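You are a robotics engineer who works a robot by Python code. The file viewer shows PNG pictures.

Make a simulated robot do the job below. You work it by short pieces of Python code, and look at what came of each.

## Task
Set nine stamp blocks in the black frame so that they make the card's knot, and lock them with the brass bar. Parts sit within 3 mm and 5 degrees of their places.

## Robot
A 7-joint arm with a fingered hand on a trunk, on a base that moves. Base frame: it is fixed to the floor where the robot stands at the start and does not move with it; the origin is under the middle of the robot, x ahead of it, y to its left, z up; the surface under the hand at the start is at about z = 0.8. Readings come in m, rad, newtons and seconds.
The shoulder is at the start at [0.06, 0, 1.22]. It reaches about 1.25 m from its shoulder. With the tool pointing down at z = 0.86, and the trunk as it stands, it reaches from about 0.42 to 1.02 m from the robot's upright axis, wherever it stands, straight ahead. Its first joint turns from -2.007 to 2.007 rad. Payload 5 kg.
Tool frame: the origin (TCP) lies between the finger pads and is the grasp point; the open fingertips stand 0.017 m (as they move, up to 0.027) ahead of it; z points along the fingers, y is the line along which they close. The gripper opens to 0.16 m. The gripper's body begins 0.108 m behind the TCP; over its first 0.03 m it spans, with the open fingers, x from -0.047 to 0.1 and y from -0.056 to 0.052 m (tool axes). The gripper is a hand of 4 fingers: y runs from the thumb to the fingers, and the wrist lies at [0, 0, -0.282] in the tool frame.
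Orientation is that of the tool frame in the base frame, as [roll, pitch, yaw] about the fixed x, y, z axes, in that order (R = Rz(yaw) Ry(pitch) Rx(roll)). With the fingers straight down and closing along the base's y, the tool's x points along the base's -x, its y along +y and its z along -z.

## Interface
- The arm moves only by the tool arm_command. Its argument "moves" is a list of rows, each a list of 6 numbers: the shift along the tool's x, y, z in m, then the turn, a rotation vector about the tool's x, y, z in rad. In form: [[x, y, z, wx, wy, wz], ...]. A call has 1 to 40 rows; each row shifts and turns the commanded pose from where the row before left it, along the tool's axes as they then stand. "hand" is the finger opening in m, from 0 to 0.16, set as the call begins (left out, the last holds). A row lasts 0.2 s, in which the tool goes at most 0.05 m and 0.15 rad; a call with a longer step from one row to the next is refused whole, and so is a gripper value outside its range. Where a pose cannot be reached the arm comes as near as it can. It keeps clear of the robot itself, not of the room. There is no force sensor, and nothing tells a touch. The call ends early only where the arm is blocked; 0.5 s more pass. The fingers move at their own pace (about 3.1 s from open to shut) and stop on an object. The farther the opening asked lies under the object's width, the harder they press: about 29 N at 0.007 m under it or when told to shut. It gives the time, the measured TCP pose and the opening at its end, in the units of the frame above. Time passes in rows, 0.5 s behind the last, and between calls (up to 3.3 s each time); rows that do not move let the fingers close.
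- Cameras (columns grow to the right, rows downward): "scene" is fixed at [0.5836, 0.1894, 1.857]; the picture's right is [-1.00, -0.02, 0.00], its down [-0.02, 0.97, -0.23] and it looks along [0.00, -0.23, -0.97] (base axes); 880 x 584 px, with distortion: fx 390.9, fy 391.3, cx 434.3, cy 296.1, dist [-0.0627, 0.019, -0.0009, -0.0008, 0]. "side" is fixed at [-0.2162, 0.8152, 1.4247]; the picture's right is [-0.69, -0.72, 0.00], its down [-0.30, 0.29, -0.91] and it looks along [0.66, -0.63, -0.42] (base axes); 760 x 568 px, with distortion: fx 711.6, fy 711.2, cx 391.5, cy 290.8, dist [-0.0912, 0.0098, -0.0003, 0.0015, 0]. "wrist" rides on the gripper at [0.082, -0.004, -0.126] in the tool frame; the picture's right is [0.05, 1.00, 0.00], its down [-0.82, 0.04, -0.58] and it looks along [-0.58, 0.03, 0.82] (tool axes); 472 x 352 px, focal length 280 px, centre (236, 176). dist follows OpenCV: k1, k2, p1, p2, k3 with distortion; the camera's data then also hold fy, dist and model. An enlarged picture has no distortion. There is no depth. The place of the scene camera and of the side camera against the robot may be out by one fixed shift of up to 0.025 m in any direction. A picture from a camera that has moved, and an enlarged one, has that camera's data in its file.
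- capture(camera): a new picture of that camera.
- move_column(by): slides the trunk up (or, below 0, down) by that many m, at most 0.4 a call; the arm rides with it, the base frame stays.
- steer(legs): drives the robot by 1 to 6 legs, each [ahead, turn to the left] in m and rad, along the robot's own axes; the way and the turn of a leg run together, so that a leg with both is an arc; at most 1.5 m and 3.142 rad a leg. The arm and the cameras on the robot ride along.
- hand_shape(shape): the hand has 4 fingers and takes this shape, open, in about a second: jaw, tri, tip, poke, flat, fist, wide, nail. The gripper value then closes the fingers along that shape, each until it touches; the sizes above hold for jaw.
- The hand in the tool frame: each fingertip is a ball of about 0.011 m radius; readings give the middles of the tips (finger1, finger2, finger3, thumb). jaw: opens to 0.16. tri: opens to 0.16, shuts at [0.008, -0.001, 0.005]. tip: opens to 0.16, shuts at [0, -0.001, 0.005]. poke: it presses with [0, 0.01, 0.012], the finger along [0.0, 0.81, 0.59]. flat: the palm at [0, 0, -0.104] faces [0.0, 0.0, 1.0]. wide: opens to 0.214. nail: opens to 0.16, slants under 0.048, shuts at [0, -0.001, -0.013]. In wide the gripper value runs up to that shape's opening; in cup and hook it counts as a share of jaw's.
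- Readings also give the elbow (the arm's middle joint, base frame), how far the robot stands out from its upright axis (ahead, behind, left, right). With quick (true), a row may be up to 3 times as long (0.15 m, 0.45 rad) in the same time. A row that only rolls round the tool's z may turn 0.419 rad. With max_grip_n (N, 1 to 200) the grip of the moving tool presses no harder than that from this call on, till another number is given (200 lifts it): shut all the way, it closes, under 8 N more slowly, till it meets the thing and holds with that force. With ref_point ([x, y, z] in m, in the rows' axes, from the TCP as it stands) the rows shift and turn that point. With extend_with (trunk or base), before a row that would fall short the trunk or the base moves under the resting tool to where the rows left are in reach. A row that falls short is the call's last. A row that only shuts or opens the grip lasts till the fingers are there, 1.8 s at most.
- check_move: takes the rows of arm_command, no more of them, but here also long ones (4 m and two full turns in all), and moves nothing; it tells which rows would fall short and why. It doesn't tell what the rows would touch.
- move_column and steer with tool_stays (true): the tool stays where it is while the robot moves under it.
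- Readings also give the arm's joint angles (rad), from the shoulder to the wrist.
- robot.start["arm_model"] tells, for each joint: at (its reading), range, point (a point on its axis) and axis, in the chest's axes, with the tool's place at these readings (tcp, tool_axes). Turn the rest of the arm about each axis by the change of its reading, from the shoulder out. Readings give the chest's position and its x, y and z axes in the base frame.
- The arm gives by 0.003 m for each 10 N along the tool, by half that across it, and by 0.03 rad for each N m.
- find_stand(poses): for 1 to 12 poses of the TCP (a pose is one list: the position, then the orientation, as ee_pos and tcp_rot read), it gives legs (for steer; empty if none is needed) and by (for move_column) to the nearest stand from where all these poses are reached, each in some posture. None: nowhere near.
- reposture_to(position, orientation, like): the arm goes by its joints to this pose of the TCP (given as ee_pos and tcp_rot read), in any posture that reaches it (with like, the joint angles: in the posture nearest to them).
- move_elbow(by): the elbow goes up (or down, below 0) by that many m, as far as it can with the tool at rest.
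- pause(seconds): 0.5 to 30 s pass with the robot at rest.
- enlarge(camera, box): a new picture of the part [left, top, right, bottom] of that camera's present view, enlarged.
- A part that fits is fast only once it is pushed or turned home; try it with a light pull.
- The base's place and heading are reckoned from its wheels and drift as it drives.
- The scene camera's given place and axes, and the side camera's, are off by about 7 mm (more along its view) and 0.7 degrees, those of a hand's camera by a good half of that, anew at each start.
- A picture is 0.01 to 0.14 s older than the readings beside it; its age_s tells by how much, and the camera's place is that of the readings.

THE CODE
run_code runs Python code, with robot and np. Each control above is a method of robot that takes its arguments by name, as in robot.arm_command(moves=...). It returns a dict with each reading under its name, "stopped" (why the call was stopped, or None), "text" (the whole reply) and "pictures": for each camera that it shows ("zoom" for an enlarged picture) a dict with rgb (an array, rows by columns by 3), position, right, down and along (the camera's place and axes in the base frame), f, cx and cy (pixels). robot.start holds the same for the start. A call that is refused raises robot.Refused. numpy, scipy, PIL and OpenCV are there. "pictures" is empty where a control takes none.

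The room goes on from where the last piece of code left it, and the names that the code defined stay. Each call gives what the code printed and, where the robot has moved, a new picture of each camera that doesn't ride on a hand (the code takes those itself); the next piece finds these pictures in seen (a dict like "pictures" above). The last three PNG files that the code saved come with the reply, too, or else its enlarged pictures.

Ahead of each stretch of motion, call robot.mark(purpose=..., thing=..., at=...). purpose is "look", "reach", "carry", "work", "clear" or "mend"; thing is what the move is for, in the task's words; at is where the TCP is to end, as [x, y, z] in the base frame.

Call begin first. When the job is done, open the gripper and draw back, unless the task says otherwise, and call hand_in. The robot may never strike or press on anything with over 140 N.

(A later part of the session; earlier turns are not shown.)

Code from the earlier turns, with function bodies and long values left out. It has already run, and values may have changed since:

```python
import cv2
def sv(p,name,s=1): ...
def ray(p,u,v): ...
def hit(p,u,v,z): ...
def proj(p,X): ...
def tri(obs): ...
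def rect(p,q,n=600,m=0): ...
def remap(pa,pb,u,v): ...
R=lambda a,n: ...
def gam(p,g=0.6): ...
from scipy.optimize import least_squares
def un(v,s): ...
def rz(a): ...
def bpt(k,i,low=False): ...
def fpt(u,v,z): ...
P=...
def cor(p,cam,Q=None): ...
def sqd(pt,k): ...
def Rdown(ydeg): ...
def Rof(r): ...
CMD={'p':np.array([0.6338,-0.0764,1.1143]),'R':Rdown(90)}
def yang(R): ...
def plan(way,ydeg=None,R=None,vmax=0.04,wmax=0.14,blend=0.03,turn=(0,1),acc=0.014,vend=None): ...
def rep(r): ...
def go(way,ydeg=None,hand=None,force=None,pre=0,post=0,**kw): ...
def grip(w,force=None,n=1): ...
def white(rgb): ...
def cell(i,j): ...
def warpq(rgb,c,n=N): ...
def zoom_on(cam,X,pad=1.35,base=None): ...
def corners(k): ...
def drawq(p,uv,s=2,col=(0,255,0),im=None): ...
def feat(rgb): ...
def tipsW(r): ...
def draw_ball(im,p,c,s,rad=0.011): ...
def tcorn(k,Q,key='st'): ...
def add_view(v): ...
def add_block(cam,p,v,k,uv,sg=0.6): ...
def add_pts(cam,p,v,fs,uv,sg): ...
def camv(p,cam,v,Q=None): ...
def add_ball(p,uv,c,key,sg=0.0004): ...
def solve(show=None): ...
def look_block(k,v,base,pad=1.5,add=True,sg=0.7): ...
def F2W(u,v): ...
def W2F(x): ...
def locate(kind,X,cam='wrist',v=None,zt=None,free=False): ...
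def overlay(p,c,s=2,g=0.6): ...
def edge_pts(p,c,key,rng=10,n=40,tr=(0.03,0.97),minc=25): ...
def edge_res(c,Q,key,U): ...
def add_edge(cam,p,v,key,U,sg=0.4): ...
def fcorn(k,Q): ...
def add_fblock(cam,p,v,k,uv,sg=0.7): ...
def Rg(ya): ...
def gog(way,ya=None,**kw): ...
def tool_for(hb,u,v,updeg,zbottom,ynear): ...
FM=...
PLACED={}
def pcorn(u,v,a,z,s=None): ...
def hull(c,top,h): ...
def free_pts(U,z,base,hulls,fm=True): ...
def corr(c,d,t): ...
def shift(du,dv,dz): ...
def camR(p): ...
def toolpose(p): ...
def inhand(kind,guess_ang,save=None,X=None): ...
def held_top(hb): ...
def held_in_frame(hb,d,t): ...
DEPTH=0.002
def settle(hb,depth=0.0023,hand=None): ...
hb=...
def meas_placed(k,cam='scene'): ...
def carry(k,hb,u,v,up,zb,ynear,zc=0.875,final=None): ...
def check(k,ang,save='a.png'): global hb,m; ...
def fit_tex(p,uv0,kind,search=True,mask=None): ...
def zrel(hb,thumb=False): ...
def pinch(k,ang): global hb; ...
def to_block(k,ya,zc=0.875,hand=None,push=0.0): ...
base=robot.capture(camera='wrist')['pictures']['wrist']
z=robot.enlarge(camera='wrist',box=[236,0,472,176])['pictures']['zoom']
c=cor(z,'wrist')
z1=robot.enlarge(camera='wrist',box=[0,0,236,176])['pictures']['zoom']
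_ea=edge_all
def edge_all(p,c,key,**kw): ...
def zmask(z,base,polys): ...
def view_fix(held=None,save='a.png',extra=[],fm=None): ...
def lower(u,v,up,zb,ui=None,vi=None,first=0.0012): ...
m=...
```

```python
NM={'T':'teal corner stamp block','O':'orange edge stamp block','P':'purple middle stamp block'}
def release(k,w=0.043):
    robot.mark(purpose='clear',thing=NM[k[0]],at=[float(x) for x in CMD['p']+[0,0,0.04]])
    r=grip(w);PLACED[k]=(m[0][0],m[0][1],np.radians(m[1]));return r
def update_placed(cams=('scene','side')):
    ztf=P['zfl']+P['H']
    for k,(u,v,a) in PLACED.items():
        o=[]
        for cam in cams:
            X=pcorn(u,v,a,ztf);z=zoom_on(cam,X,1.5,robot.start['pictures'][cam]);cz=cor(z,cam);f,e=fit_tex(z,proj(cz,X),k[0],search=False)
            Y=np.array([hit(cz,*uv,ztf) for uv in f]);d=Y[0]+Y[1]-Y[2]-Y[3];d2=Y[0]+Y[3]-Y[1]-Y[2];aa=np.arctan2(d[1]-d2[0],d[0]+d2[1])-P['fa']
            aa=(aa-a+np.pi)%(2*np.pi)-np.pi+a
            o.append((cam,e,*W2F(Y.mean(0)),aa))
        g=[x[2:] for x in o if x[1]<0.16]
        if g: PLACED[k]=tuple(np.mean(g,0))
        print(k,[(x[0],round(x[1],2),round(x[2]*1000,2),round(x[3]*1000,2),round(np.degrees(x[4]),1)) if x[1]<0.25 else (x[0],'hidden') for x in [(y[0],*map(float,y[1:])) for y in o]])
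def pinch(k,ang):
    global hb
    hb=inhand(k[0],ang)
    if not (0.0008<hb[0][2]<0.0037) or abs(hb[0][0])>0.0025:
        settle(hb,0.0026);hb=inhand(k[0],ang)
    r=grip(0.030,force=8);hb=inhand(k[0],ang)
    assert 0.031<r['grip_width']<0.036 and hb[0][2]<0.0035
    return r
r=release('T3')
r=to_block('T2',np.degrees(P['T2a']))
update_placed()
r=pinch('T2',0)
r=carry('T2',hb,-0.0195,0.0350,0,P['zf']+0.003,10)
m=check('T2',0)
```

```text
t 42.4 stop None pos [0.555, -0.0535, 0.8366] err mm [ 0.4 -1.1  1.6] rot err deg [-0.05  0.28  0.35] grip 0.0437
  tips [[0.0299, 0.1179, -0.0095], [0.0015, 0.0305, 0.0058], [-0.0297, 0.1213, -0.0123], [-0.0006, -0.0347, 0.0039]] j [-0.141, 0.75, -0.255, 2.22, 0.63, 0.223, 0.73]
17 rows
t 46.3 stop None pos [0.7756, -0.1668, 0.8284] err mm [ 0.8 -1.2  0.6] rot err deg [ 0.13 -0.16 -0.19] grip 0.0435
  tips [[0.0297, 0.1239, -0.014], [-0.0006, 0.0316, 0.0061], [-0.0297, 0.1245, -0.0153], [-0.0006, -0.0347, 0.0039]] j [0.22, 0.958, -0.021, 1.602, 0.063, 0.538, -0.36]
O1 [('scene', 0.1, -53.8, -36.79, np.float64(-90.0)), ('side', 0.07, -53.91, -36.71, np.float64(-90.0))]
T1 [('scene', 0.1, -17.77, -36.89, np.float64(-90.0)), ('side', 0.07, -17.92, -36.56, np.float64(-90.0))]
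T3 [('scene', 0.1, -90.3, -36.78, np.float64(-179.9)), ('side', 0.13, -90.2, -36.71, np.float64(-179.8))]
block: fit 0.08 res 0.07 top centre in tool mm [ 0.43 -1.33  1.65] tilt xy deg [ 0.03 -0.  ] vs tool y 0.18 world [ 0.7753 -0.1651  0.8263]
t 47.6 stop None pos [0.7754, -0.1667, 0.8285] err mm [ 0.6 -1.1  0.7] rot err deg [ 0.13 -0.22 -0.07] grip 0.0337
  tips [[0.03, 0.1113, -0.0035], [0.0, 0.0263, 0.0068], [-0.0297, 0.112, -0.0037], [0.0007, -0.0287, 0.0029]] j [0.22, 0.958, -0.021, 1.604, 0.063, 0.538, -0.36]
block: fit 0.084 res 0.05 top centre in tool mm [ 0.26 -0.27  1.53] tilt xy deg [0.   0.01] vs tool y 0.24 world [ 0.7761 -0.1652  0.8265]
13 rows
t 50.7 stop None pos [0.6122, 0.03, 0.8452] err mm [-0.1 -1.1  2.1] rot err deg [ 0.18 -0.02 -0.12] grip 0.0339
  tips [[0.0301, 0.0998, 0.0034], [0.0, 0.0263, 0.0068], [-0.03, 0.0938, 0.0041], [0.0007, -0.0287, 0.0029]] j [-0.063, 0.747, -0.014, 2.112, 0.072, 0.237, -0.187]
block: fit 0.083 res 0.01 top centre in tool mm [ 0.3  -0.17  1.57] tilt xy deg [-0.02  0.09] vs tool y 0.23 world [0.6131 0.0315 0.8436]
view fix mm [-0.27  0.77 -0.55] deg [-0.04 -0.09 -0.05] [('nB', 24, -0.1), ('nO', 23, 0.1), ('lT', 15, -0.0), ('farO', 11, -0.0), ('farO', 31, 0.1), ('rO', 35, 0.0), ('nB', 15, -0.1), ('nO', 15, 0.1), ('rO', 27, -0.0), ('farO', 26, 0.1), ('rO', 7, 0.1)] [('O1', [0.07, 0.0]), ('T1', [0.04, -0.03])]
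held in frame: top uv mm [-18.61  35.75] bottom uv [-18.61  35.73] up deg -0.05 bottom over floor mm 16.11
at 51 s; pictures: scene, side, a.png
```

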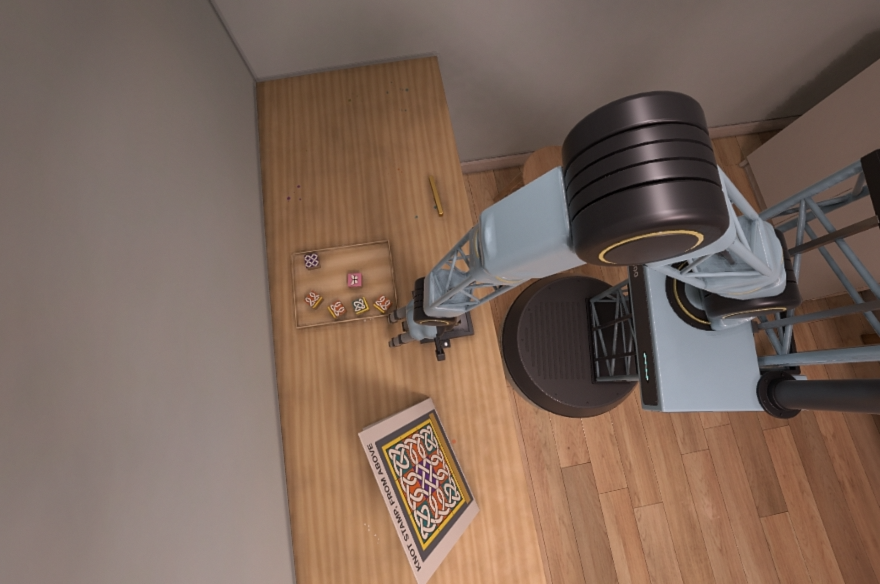

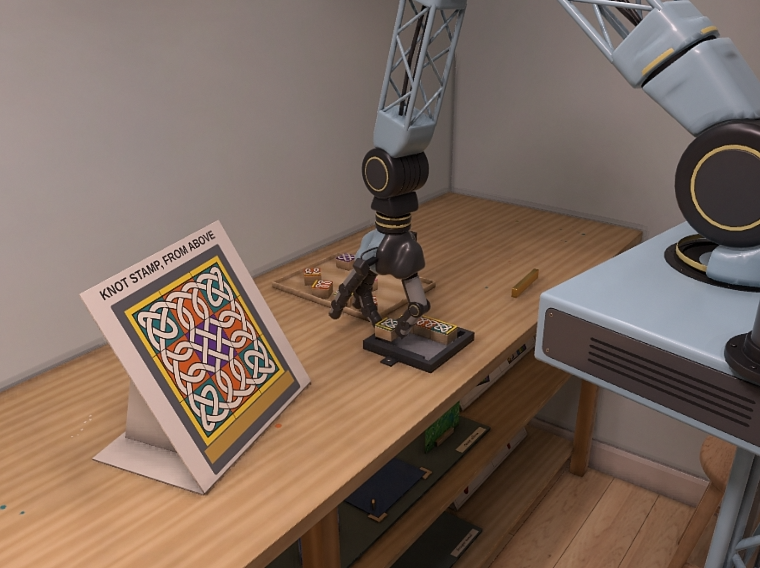

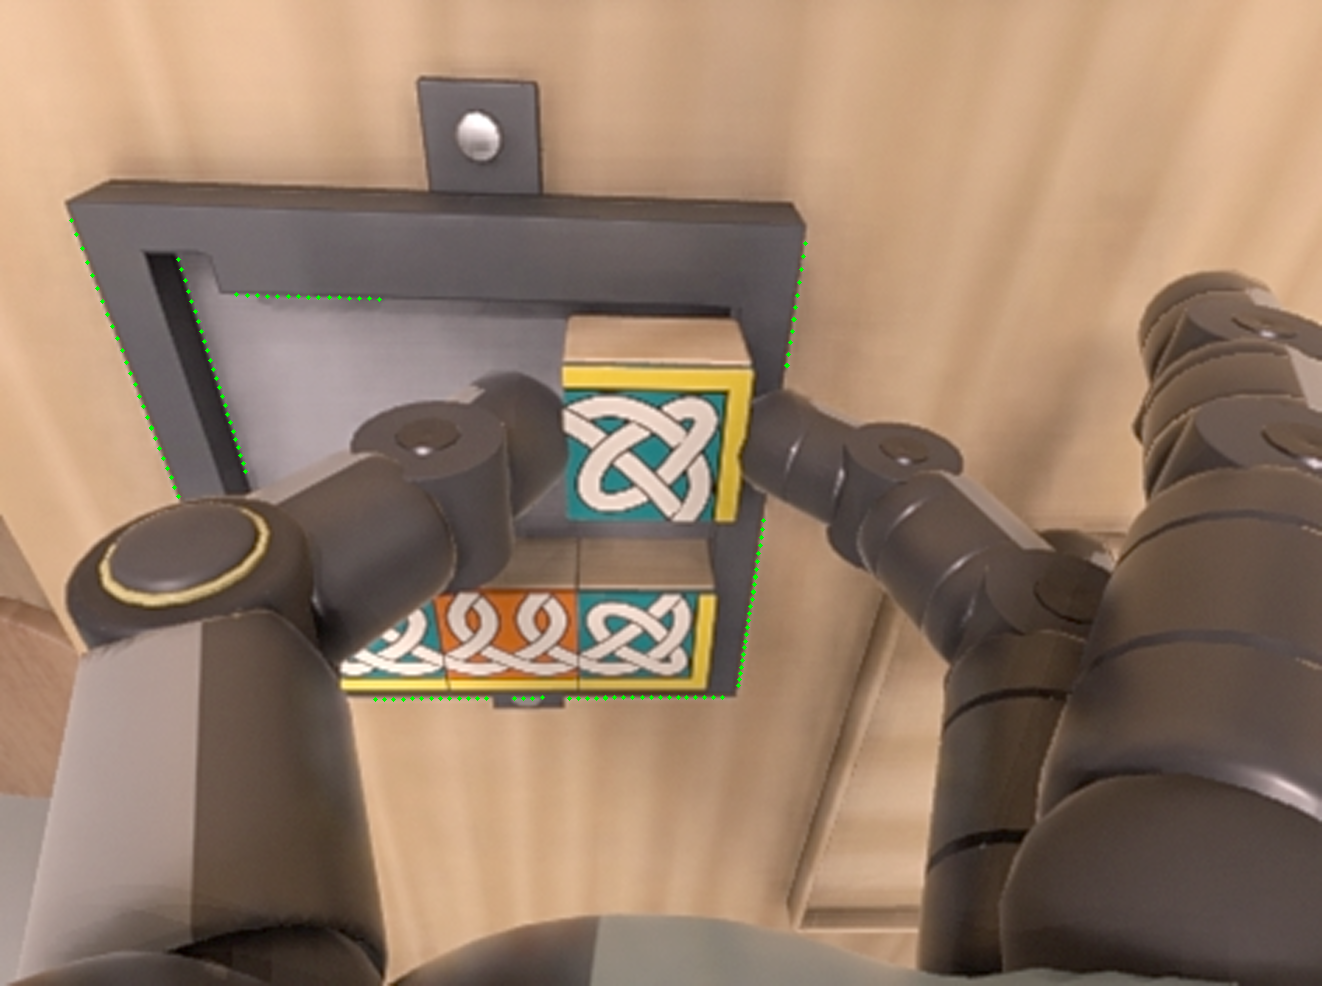

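```python
r=lower(-0.0181,0.0367,0,zrel(hb),ui=-0.0193,vi=0.0353)
m=check('T2',0)
```

```text
4 rows
t 51.7 stop None pos [0.6132, 0.0307, 0.8344] err mm [ 0.5 -1.4  0.9] rot err deg [ 0.18 -0.02 -0.18] grip 0.0339
  tips [[0.0301, 0.0998, 0.0034], [0.0, 0.0263, 0.0068], [-0.03, 0.0938, 0.0041], [0.0002, -0.0298, 0.0031]] j [-0.063, 0.768, -0.012, 2.107, 0.072, 0.223, -0.187]
block: fit 0.083 res 0.07 top centre in tool mm [ 0.29 -0.26  1.55] tilt xy deg [0.37 0.15] vs tool y 0.3 world [0.6143 0.0316 0.8336]
view fix mm [-0.75  0.84 -0.81] deg [-0.08 -0.06  0.08] [('nB', 22, -0.1), ('nO', 21, 0.1), ('lT', 13, -0.0), ('farO', 9, 0.0), ('farB', 3, -0.2), ('farO', 32, 0.1), ('rO', 32, 0.0), ('nB', 15, -0.1), ('nO', 14, 0.1), ('rO', 24, 0.0), ('farB', 3, -0.2), ('farO', 28, 0.1), ('rO', 7, 0.1)] [('O1', [0.07, -0.0]), ('T1', [0.02, -0.03])]
held in frame: top uv mm [-17.9   35.81] bottom uv [-17.92  35.94] up deg 0.03 bottom over floor mm 5.91
at 52 s; pictures: scene, side, a.png
```

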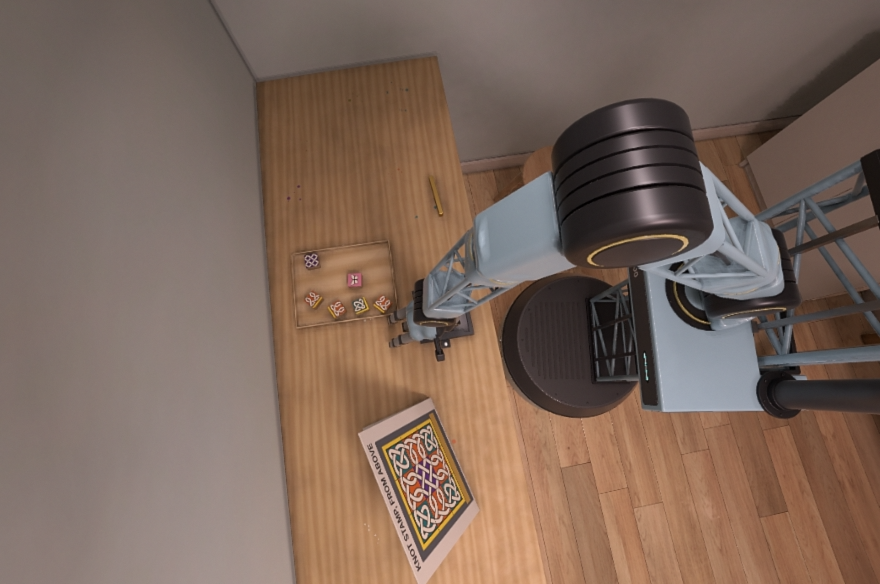

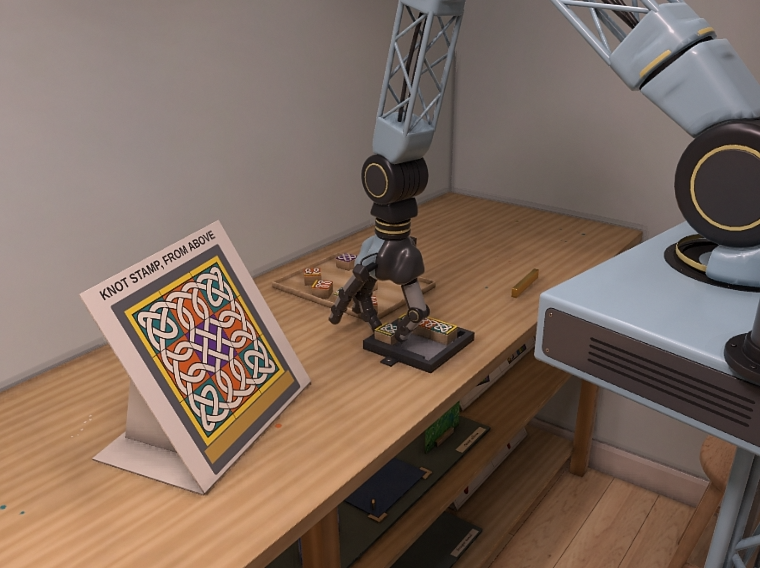

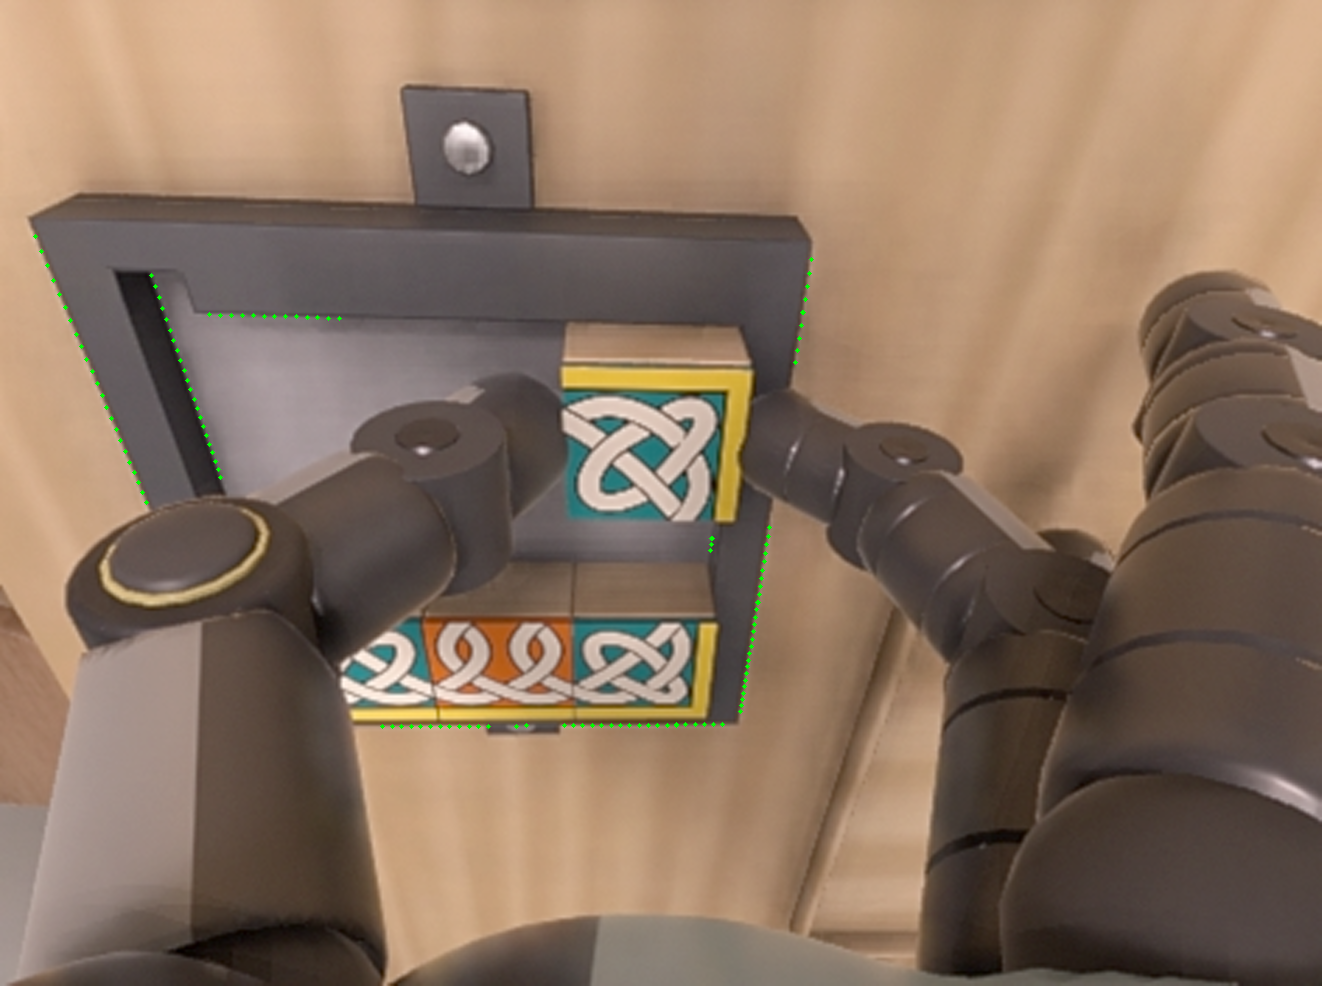

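```python
r=gog([shift(-0.0001,0.0011,0)],acc=0.004)
m=check('T2',0,None)
r=release('T2')
r=to_block('T4',np.degrees(P['T4a']),push=0.006)
update_placed()
hb=inhand('T',0,'a.png')
```

```text
1 rows
t 52.1 stop None pos [0.6127, 0.0316, 0.8348] err mm [ 0.3 -1.6  1.3] rot err deg [ 0.18 -0.02 -0.18] grip 0.0339
  tips [[0.0301, 0.0998, 0.0034], [0.0, 0.0263, 0.0068], [-0.03, 0.0938, 0.0041], [0.0002, -0.0298, 0.0031]] j [-0.065, 0.768, -0.012, 2.107, 0.072, 0.223, -0.185]
block: fit 0.083 res 0.03 top centre in tool mm [ 0.31 -0.3   1.59] tilt xy deg [-0.41  0.2 ] vs tool y 0.28 world [0.6123 0.0329 0.8336]
view fix mm [ 1.06  0.44 -1.01] deg [-0.07 -0.17  0.08] [('nB', 22, -0.1), ('nO', 12, 0.1), ('lT', 12, 0.0), ('farO', 9, 0.0), ('farB', 4, -0.1), ('farO', 34, 0.1), ('rO', 34, 0.0), ('nB', 16, -0.1), ('nO', 14, 0.1), ('rO', 26, 0.0), ('farB', 4, -0.1), ('farO', 30, 0.1), ('rO', 7, 0.1)] [('O1', [0.06, -0.01]), ('T1', [0.01, -0.03])]
held in frame: top uv mm [-17.86  36.74] bottom uv [-17.9   36.54] up deg 0.01 bottom over floor mm 5.67
t 53.6 stop None pos [0.6129, 0.0316, 0.8348] err mm [ 0.5 -1.6  1.3] rot err deg [ 0.18 -0.02 -0.18] grip 0.0424
  tips [[0.0296, 0.1188, -0.0097], [-0.0004, 0.0317, 0.006], [-0.0297, 0.1166, -0.0096], [-0.0001, -0.0341, 0.004]] j [-0.065, 0.768, -0.012, 2.107, 0.072, 0.223, -0.185]
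21 rows
t 58.3 stop None pos [0.8026, -0.0312, 0.829] err mm [ 1.5 -0.5  1.2] rot err deg [ 0.1   0.04 -0.04] grip 0.0437
  tips [[0.0302, 0.1246, -0.0144], [-0.0009, 0.032, 0.0059], [-0.03, 0.1241, -0.0136], [-0.0001, -0.0341, 0.004]] j [0.354, 1.051, 0.452, 1.522, -0.548, 0.717, -1.66]
O1 [('scene', 0.1, -53.81, -36.79, np.float64(-90.0)), ('side', 0.07, -53.87, -36.7, np.float64(-90.0))]
T1 [('scene', 0.1, -17.9, -36.76, np.float64(-90.0)), ('side', 0.07, -17.93, -36.63, np.float64(-90.1))]
T3 [('scene', 0.1, -90.29, -36.79, np.float64(-179.9)), ('side', 0.13, -90.21, -36.7, np.float64(-179.8))]
T2 [('scene', 0.1, -17.77, 36.24, np.float64(-0.0)), ('side', 0.13, -17.85, 36.39, np.float64(-0.0))]
block: fit 0.112 res 0.06 top centre in tool mm [0.62 3.41 2.2 ] tilt xy deg [0.06 0.05] vs tool y -0.29 world [ 0.8001 -0.0265  0.8255]
at 58 s; pictures: scene, side, a.png
```

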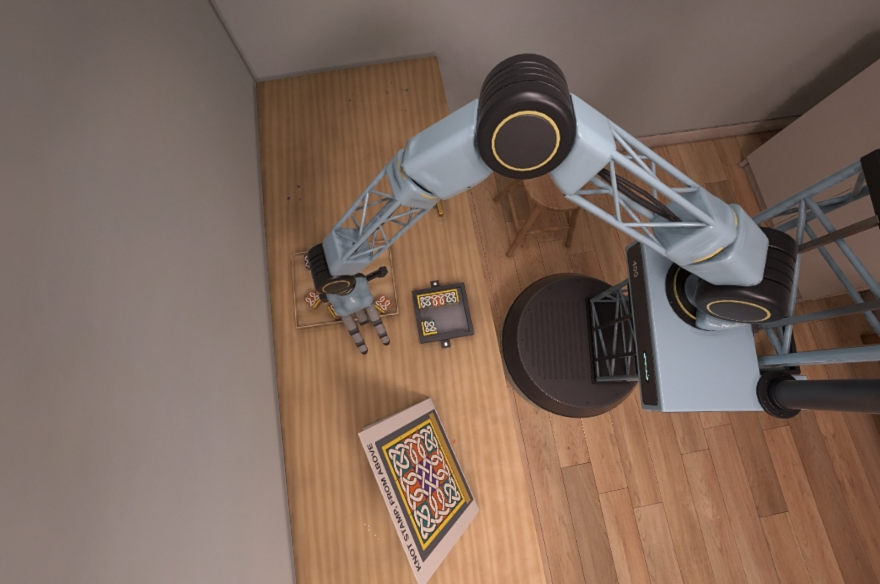

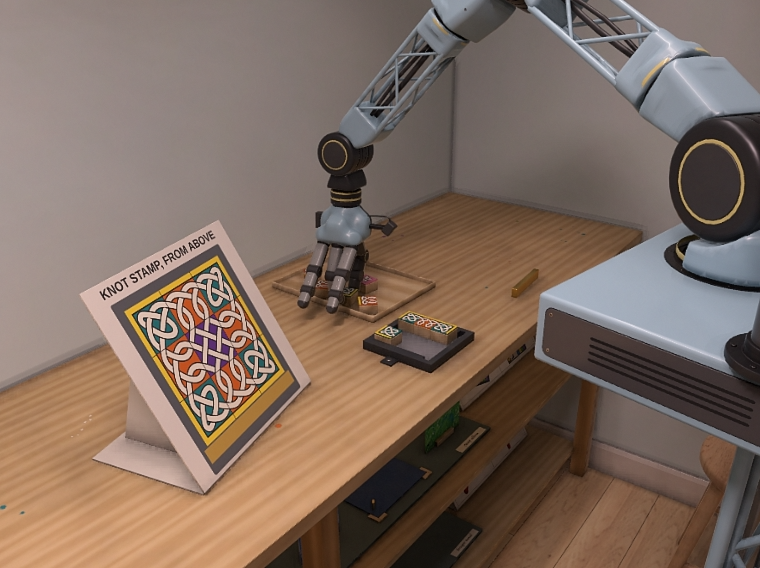

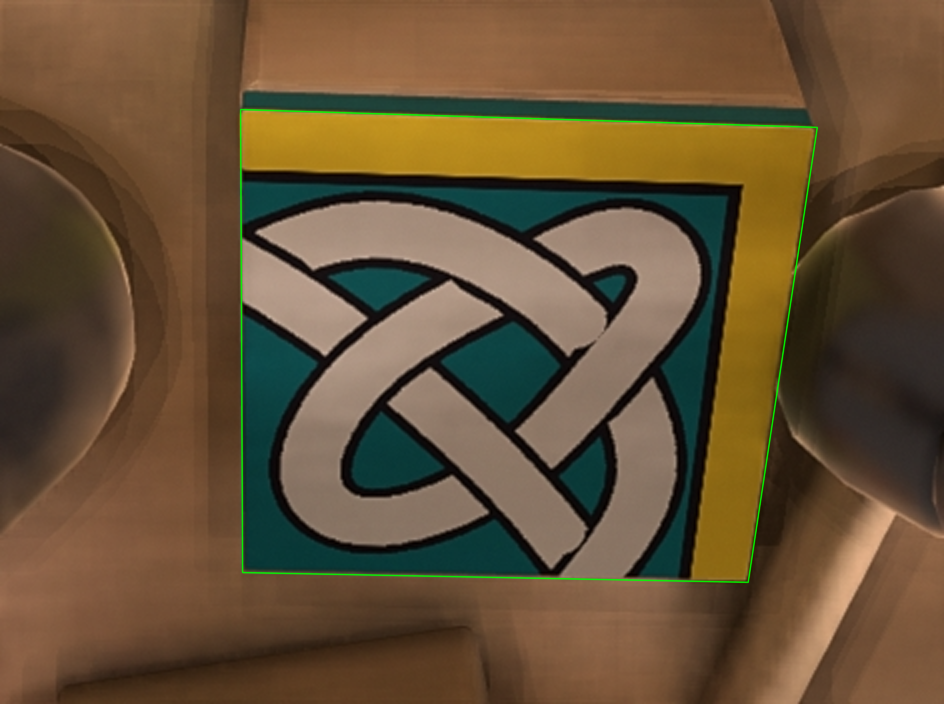

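```python
r=pinch('T4',0)
r=carry('T4',hb,-0.0915,0.0350,90,P['zf']+0.003,100)
m=check('T4',0,None)
assert abs(m[0][1]-0.035)<0.003 and abs(m[0][0]+0.0915)<0.003
r=lower(-0.0913,0.0371,90,zrel(hb),vi=0.0353)
m=check('T4',0)
```

```text
block: fit 0.112 res 0.06 top centre in tool mm [0.62 3.41 2.2 ] tilt xy deg [0.06 0.06] vs tool y -0.29 world [ 0.8001 -0.0265  0.8255]
t 59.6 stop None pos [0.8027, -0.031, 0.829] err mm [ 1.6 -0.3  1.2] rot err deg [ 0.1   0.04 -0.04] grip 0.0331
  tips [[0.0297, 0.1109, -0.0036], [-0.0002, 0.0261, 0.0059], [-0.0297, 0.1114, -0.0035], [-0.0004, -0.029, 0.0033]] j [0.354, 1.051, 0.452, 1.522, -0.548, 0.717, -1.66]
block: fit 0.12 res 0.07 top centre in tool mm [ 0.87 -0.62  1.73] tilt xy deg [0.59 0.15] vs tool y -0.21 world [ 0.8017 -0.0302  0.8258]
14 rows
t 62.9 stop None pos [0.5427, 0.0202, 0.8434] err mm [0.7 0.8 0.1] rot err deg [ 0.06 -0.05  0.31] grip 0.0329
  tips [[0.03, 0.094, 0.0038], [0.0, 0.0249, 0.0062], [-0.0306, 0.0972, 0.0037], [-0.0004, -0.029, 0.0033]] j [0.206, 0.728, 0.248, 2.248, -0.564, 0.223, -1.222]
block: fit 0.158 res 0.09 top centre in tool mm [ 0.85 -0.62  1.7 ] tilt xy deg [0.52 0.08] vs tool y -0.18 world [0.5423 0.0199 0.8432]
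view fix mm [-0.52 -0.58 -1.53] deg [ 0.13 -0.07  0.  ] [('nT', 36, -0.0), ('rO', 21, -0.1), ('nT', 3, 0.0), ('lO', 10, -0.1), ('farB', 15, -0.1), ('farO', 17, 0.0), ('lO', 28, -0.0), ('farB', 15, -0.1), ('farO', 13, -0.0), ('rO', 8, -0.1), ('farO', 4, 0.1), ('lO', 23, -0.0)] [('T3', [-0.23, 0.01]), ('T2', [-0.11, -0.02])]
held in frame: top uv mm [-90.81  35.54] bottom uv [-90.77  35.81] up deg 90.39 bottom over floor mm 14.75
4 rows
t 64.0 stop None pos [0.5422, 0.0185, 0.8357] err mm [ 1.  -2.2  0.7] rot err deg [0.11 0.02 0.24] grip 0.0329
  tips [[0.03, 0.094, 0.0038], [0.0, 0.0249, 0.0062], [-0.0306, 0.0972, 0.0037], [-0.0004, -0.029, 0.0033]] j [0.19, 0.744, 0.23, 2.246, -0.565, 0.206, -1.21]
block: fit 0.151 res 0.11 top centre in tool mm [ 0.84 -0.63  1.7 ] tilt xy deg [0.52 0.21] vs tool y -0.18 world [0.5422 0.0214 0.8345]
view fix mm [-1.03 -1.29 -1.09] deg [ 0.01 -0.12  0.08] [('nT', 35, -0.0), ('rO', 19, -0.0), ('lO', 8, -0.0), ('farB', 15, -0.1), ('farO', 16, 0.0), ('lO', 27, -0.0), ('farB', 15, -0.1), ('farO', 12, 0.0), ('rO', 10, -0.0), ('farO', 4, 0.0), ('lO', 25, -0.0)] [('T2', [-0.12, -0.03])]
held in frame: top uv mm [-91.26  36.41] bottom uv [-91.26  36.63] up deg 89.86 bottom over floor mm 6.5
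at 64 s; pictures: scene, side, a.png
```

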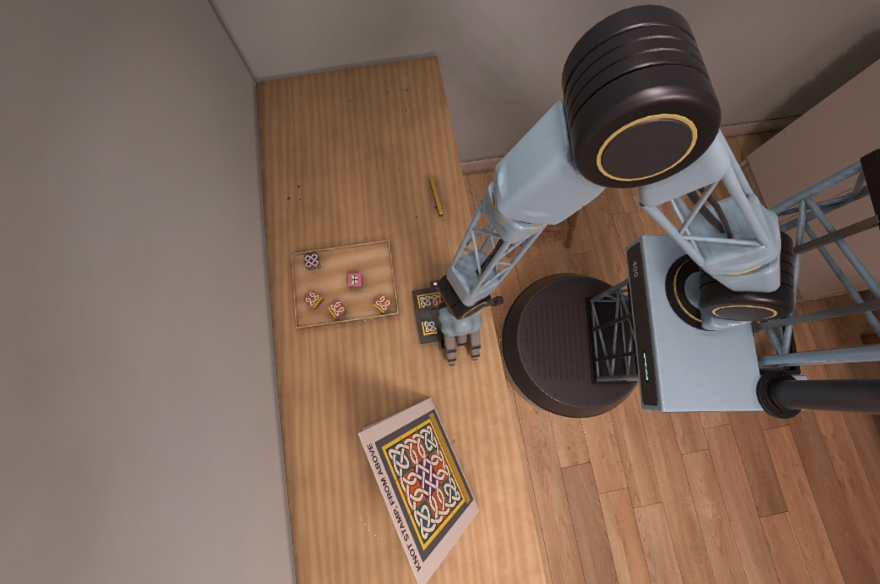

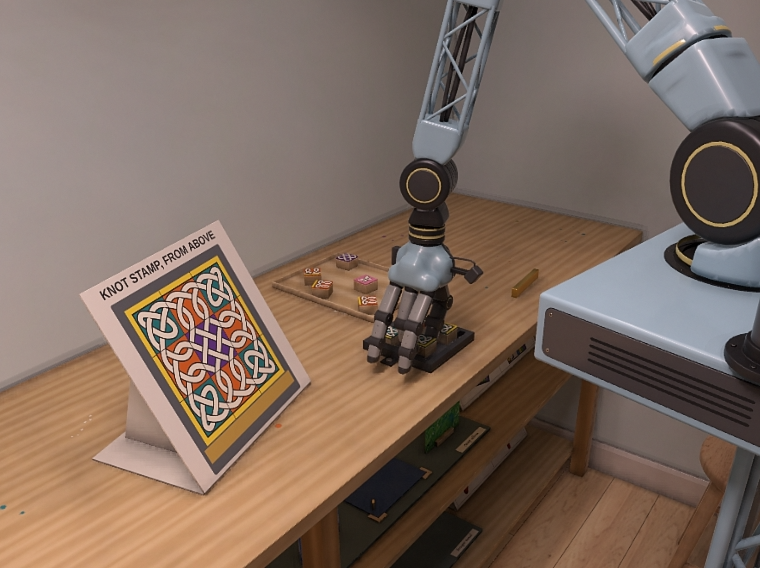

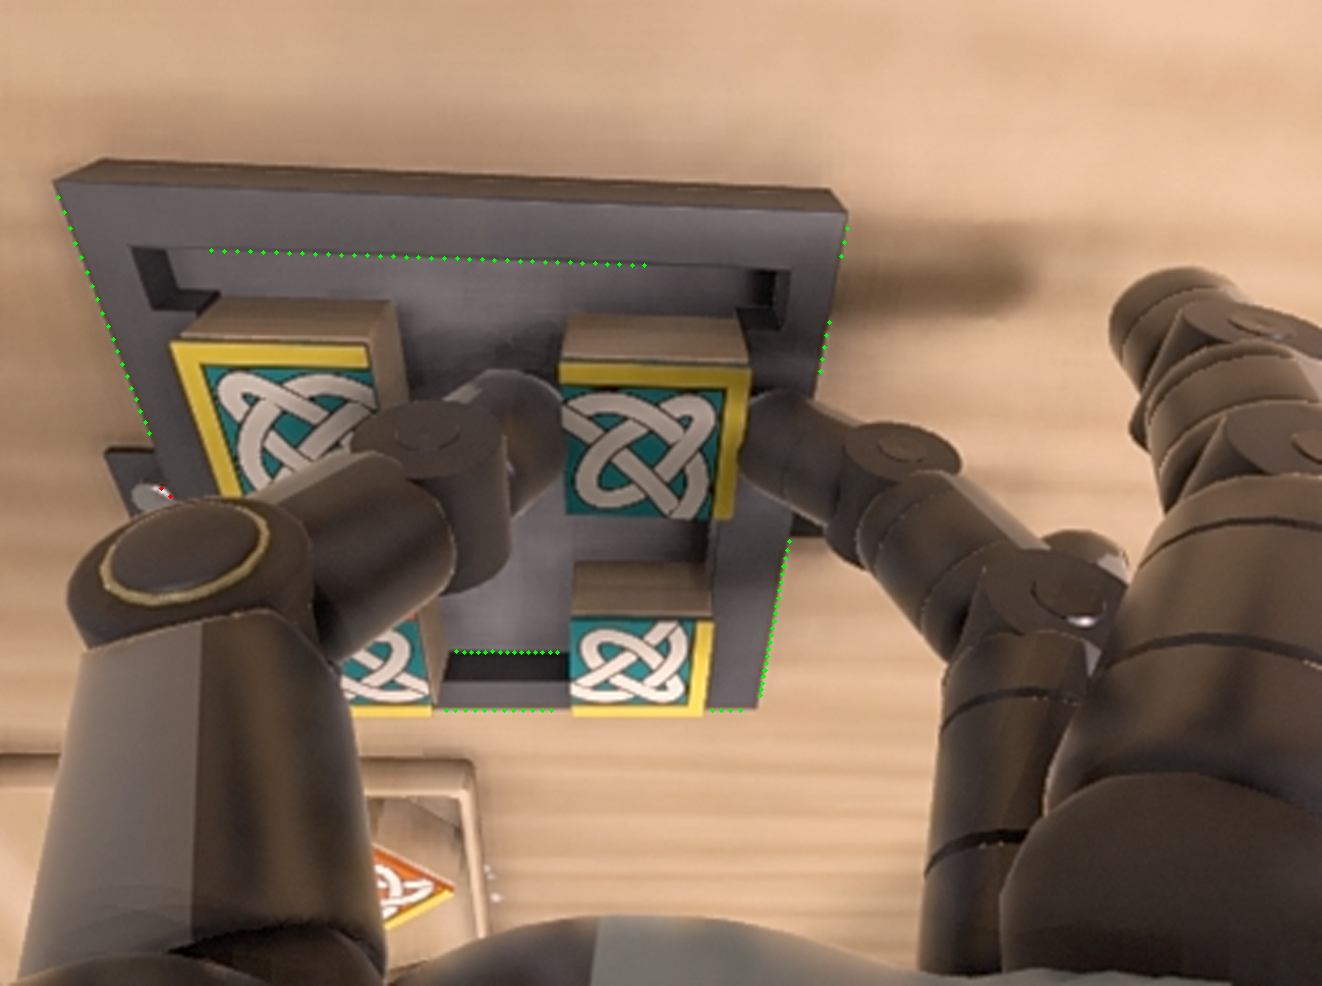

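```python
r=release('T4',0.042)
r=to_block('O4',np.degrees(P['O4a']),push=0.002,hand=None)
update_placed()
r=pinch('O4',0)
uc=(PLACED['T2'][0]+PLACED['T4'][0])/2
r=carry('O4',hb,uc,0.0345,90,P['zfl']+P['H']+0.002,100)
m=check('O4',0);print(uc)
```

```text
t 65.5 stop None pos [0.5422, 0.0186, 0.8361] err mm [ 1.  -2.1  1.1] rot err deg [0.11 0.02 0.24] grip 0.0416
  tips [[0.0309, 0.1206, -0.0113], [0.0004, 0.0311, 0.0054], [-0.0303, 0.1205, -0.0117], [0.0003, -0.0339, 0.0047]] j [0.19, 0.742, 0.23, 2.246, -0.565, 0.206, -1.21]
15 rows
t 69.0 stop None pos [0.7384, -0.0322, 0.83] err mm [ 0.8 -0.   2.2] rot err deg [-0.12 -0.05 -0.1 ] grip 0.0417
  tips [[0.0305, 0.1236, -0.0125], [0.0004, 0.0311, 0.0054], [-0.0303, 0.124, -0.0153], [0.0001, -0.0336, 0.0043]] j [0.195, 0.908, 0.178, 1.754, -0.232, 0.473, -0.796]
O1 [('scene', 0.1, -53.81, -36.79, np.float64(-90.0)), ('side', 0.07, -53.87, -36.7, np.float64(-90.0))]
T1 [('scene', 0.1, -17.9, -36.76, np.float64(-90.0)), ('side', 0.06, -17.93, -36.63, np.float64(-90.1))]
T3 [('scene', 0.1, -90.29, -36.79, np.float64(-179.9)), ('side', 0.13, -90.21, -36.7, np.float64(-179.8))]
T2 [('scene', 0.1, -17.91, 36.28, np.float64(-0.1)), ('side', 0.13, -17.85, 36.39, np.float64(-0.0))]
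T4 [('scene', 0.1, -90.55, 36.56, np.float64(90.0)), ('side', 0.04, -90.45, 36.58, np.float64(90.1))]
block: fit 0.095 res 0.06 top centre in tool mm [0.91 0.46 2.51] tilt xy deg [-0.   -0.04] vs tool y 0.11 world [ 0.7387 -0.0303  0.8266]
t 69.7 stop None pos [0.7393, -0.0328, 0.8296] err mm [ 1.7 -0.6  1.8] rot err deg [-0.16 -0.02 -0.05] grip 0.0355
  tips [[0.0304, 0.1224, -0.0123], [-0.0007, 0.0275, 0.0059], [-0.03, 0.1242, -0.0138], [-0.0002, -0.0299, 0.005]] j [0.194, 0.909, 0.178, 1.754, -0.232, 0.473, -0.794]
block: fit 0.094 res 0.03 top centre in tool mm [ 0.52 -0.17  1.84] tilt xy deg [0.15 0.  ] vs tool y -0.0 world [ 0.7385 -0.0311  0.8258]
12 rows
t 72.5 stop None pos [0.579, 0.0245, 0.8557] err mm [ 0.5 -0.4  1.3] rot err deg [-0.03  0.17 -0.11] grip 0.0351
  tips [[0.0304, 0.1016, 0.0016], [-0.0001, 0.026, 0.0056], [-0.0304, 0.0972, 0.0042], [0.0002, -0.0291, 0.0026]] j [0.237, 0.738, 0.305, 2.162, -0.541, 0.318, -1.236]
block: fit 0.155 res 0.38 top centre in tool mm [ 0.61 -0.64  1.02] tilt xy deg [0.62 0.06] vs tool y 0.05 world [0.5798 0.0249 0.8542]
view fix mm [-0.71 -0.27 -0.16] deg [ 0.16 -0.02  0.11] [('nT', 11, 0.0), ('rO', 30, -0.2), ('nT', 7, -0.1), ('lO', 21, 0.0), ('farO', 8, 0.0), ('lO', 7, -0.0), ('farO', 4, -0.1), ('rO', 12, -0.0), ('farO', 4, 0.1), ('lO', 5, -0.0)] [('O1', [-0.12, 0.08]), ('T3', [-0.16, -0.03]), ('T4', [0.08, -0.01])]
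held in frame: top uv mm [-53.2   34.24] bottom uv [-53.16  34.56] up deg 90.1 bottom over floor mm 27.18
-0.05419234638337561
at 73 s; pictures: scene, side, a.png
```

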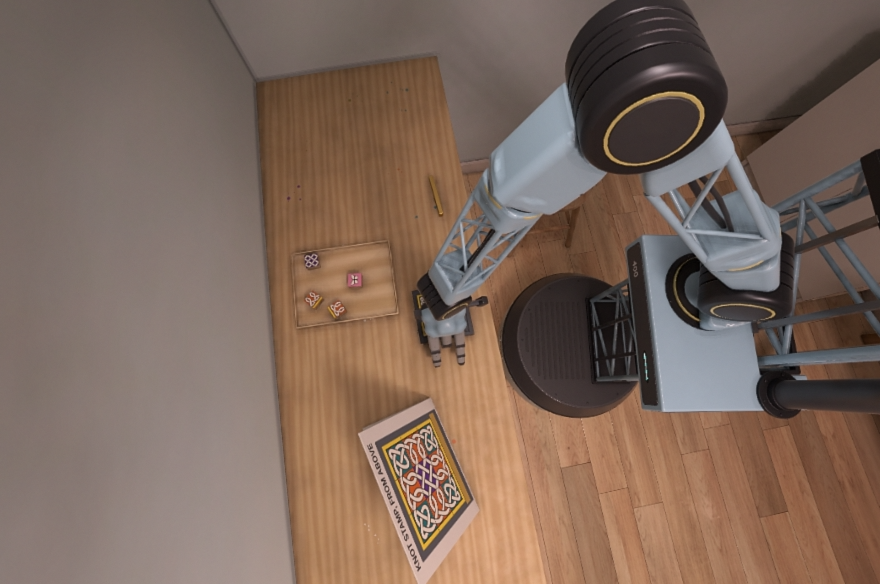

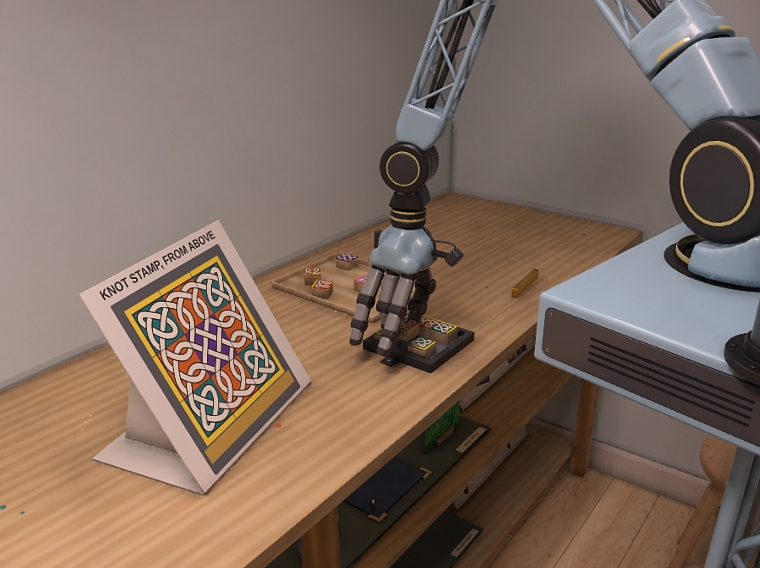

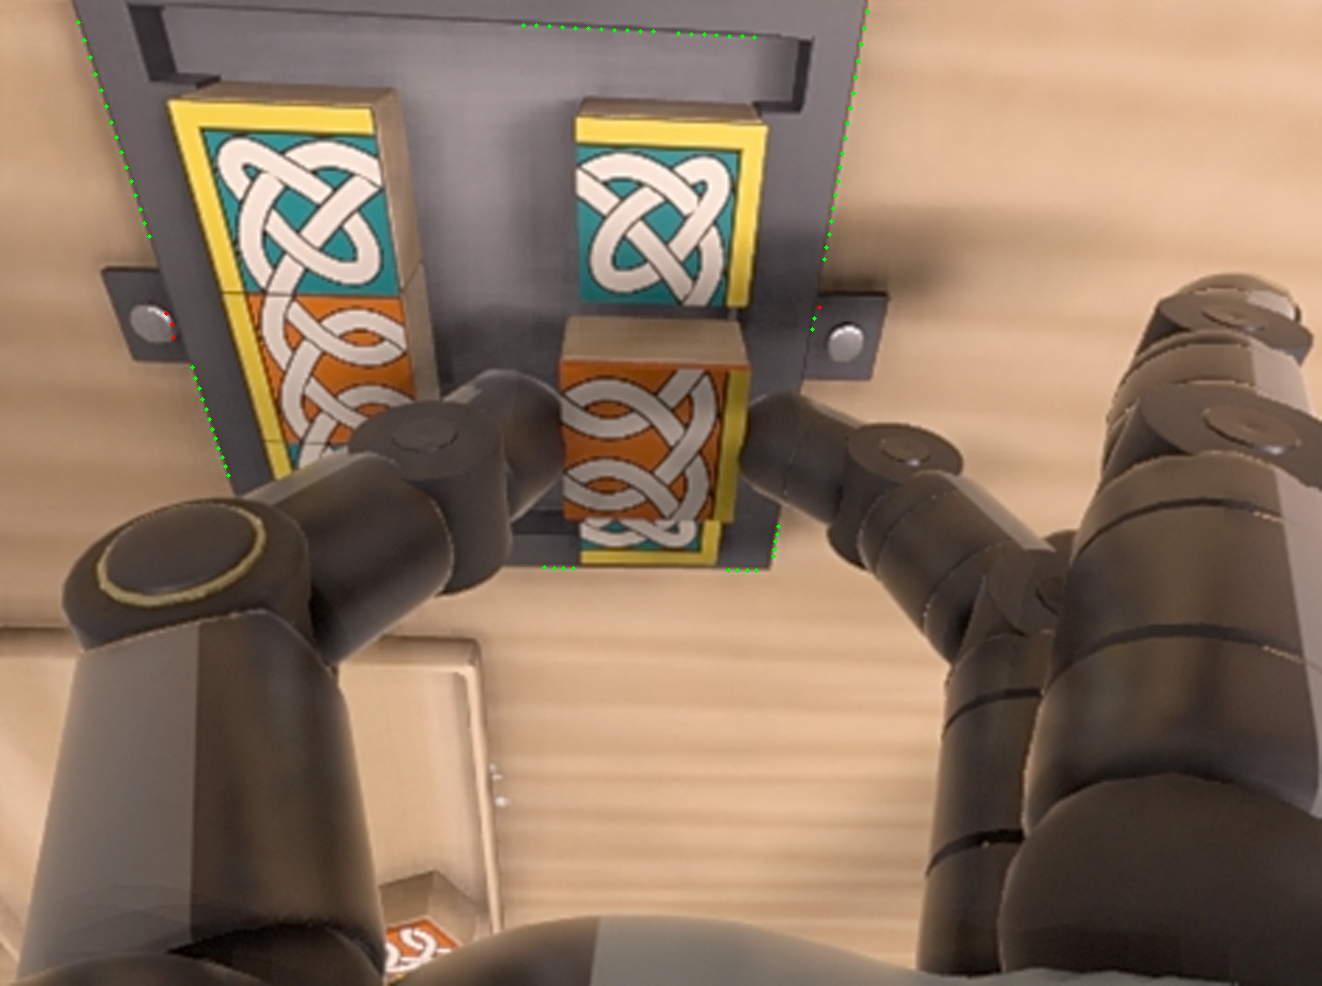

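```python
def nudge(u,v,up,zb):
    return gog([shift(u-m[0][0],v-m[0][1],zb-m[2])],yang(CMD['R'])+(up-m[1]+180)%360-180,acc=0.004,vmax=0.004)
r=nudge(uc-0.0001,0.0350,90,0.0247)
m=check('O4',0)
```

```text
1 rows
t 73.1 stop None pos [0.5784, 0.0245, 0.852] err mm [ 1.1 -0.8  0. ] rot err deg [-0.03  0.17 -0.02] grip 0.0351
  tips [[0.0304, 0.1016, 0.0016], [-0.0001, 0.026, 0.0056], [-0.0304, 0.0972, 0.0042], [0.0002, -0.0291, 0.0026]] j [0.234, 0.742, 0.3, 2.164, -0.543, 0.311, -1.232]
block: fit 0.155 res 0.38 top centre in tool mm [ 0.6  -0.64  1.03] tilt xy deg [0.61 0.04] vs tool y 0.05 world [0.5793 0.0258 0.8524]
view fix mm [-1.13 -1.24 -1.14] deg [0.18 0.   0.03] [('nT', 14, 0.0), ('rO', 29, -0.2), ('nT', 7, -0.1), ('lO', 20, -0.0), ('farO', 17, 0.0), ('lO', 7, -0.0), ('farO', 7, -0.1), ('rO', 12, -0.1), ('farO', 10, 0.1), ('lO', 5, -0.1)] [('O1', [-0.11, 0.09]), ('T3', [-0.16, -0.03]), ('T4', [0.09, -0.0])]
held in frame: top uv mm [-54.1   34.26] bottom uv [-54.06  34.59] up deg 90.04 bottom over floor mm 24.4
at 73 s; pictures: scene, side, a.png
```

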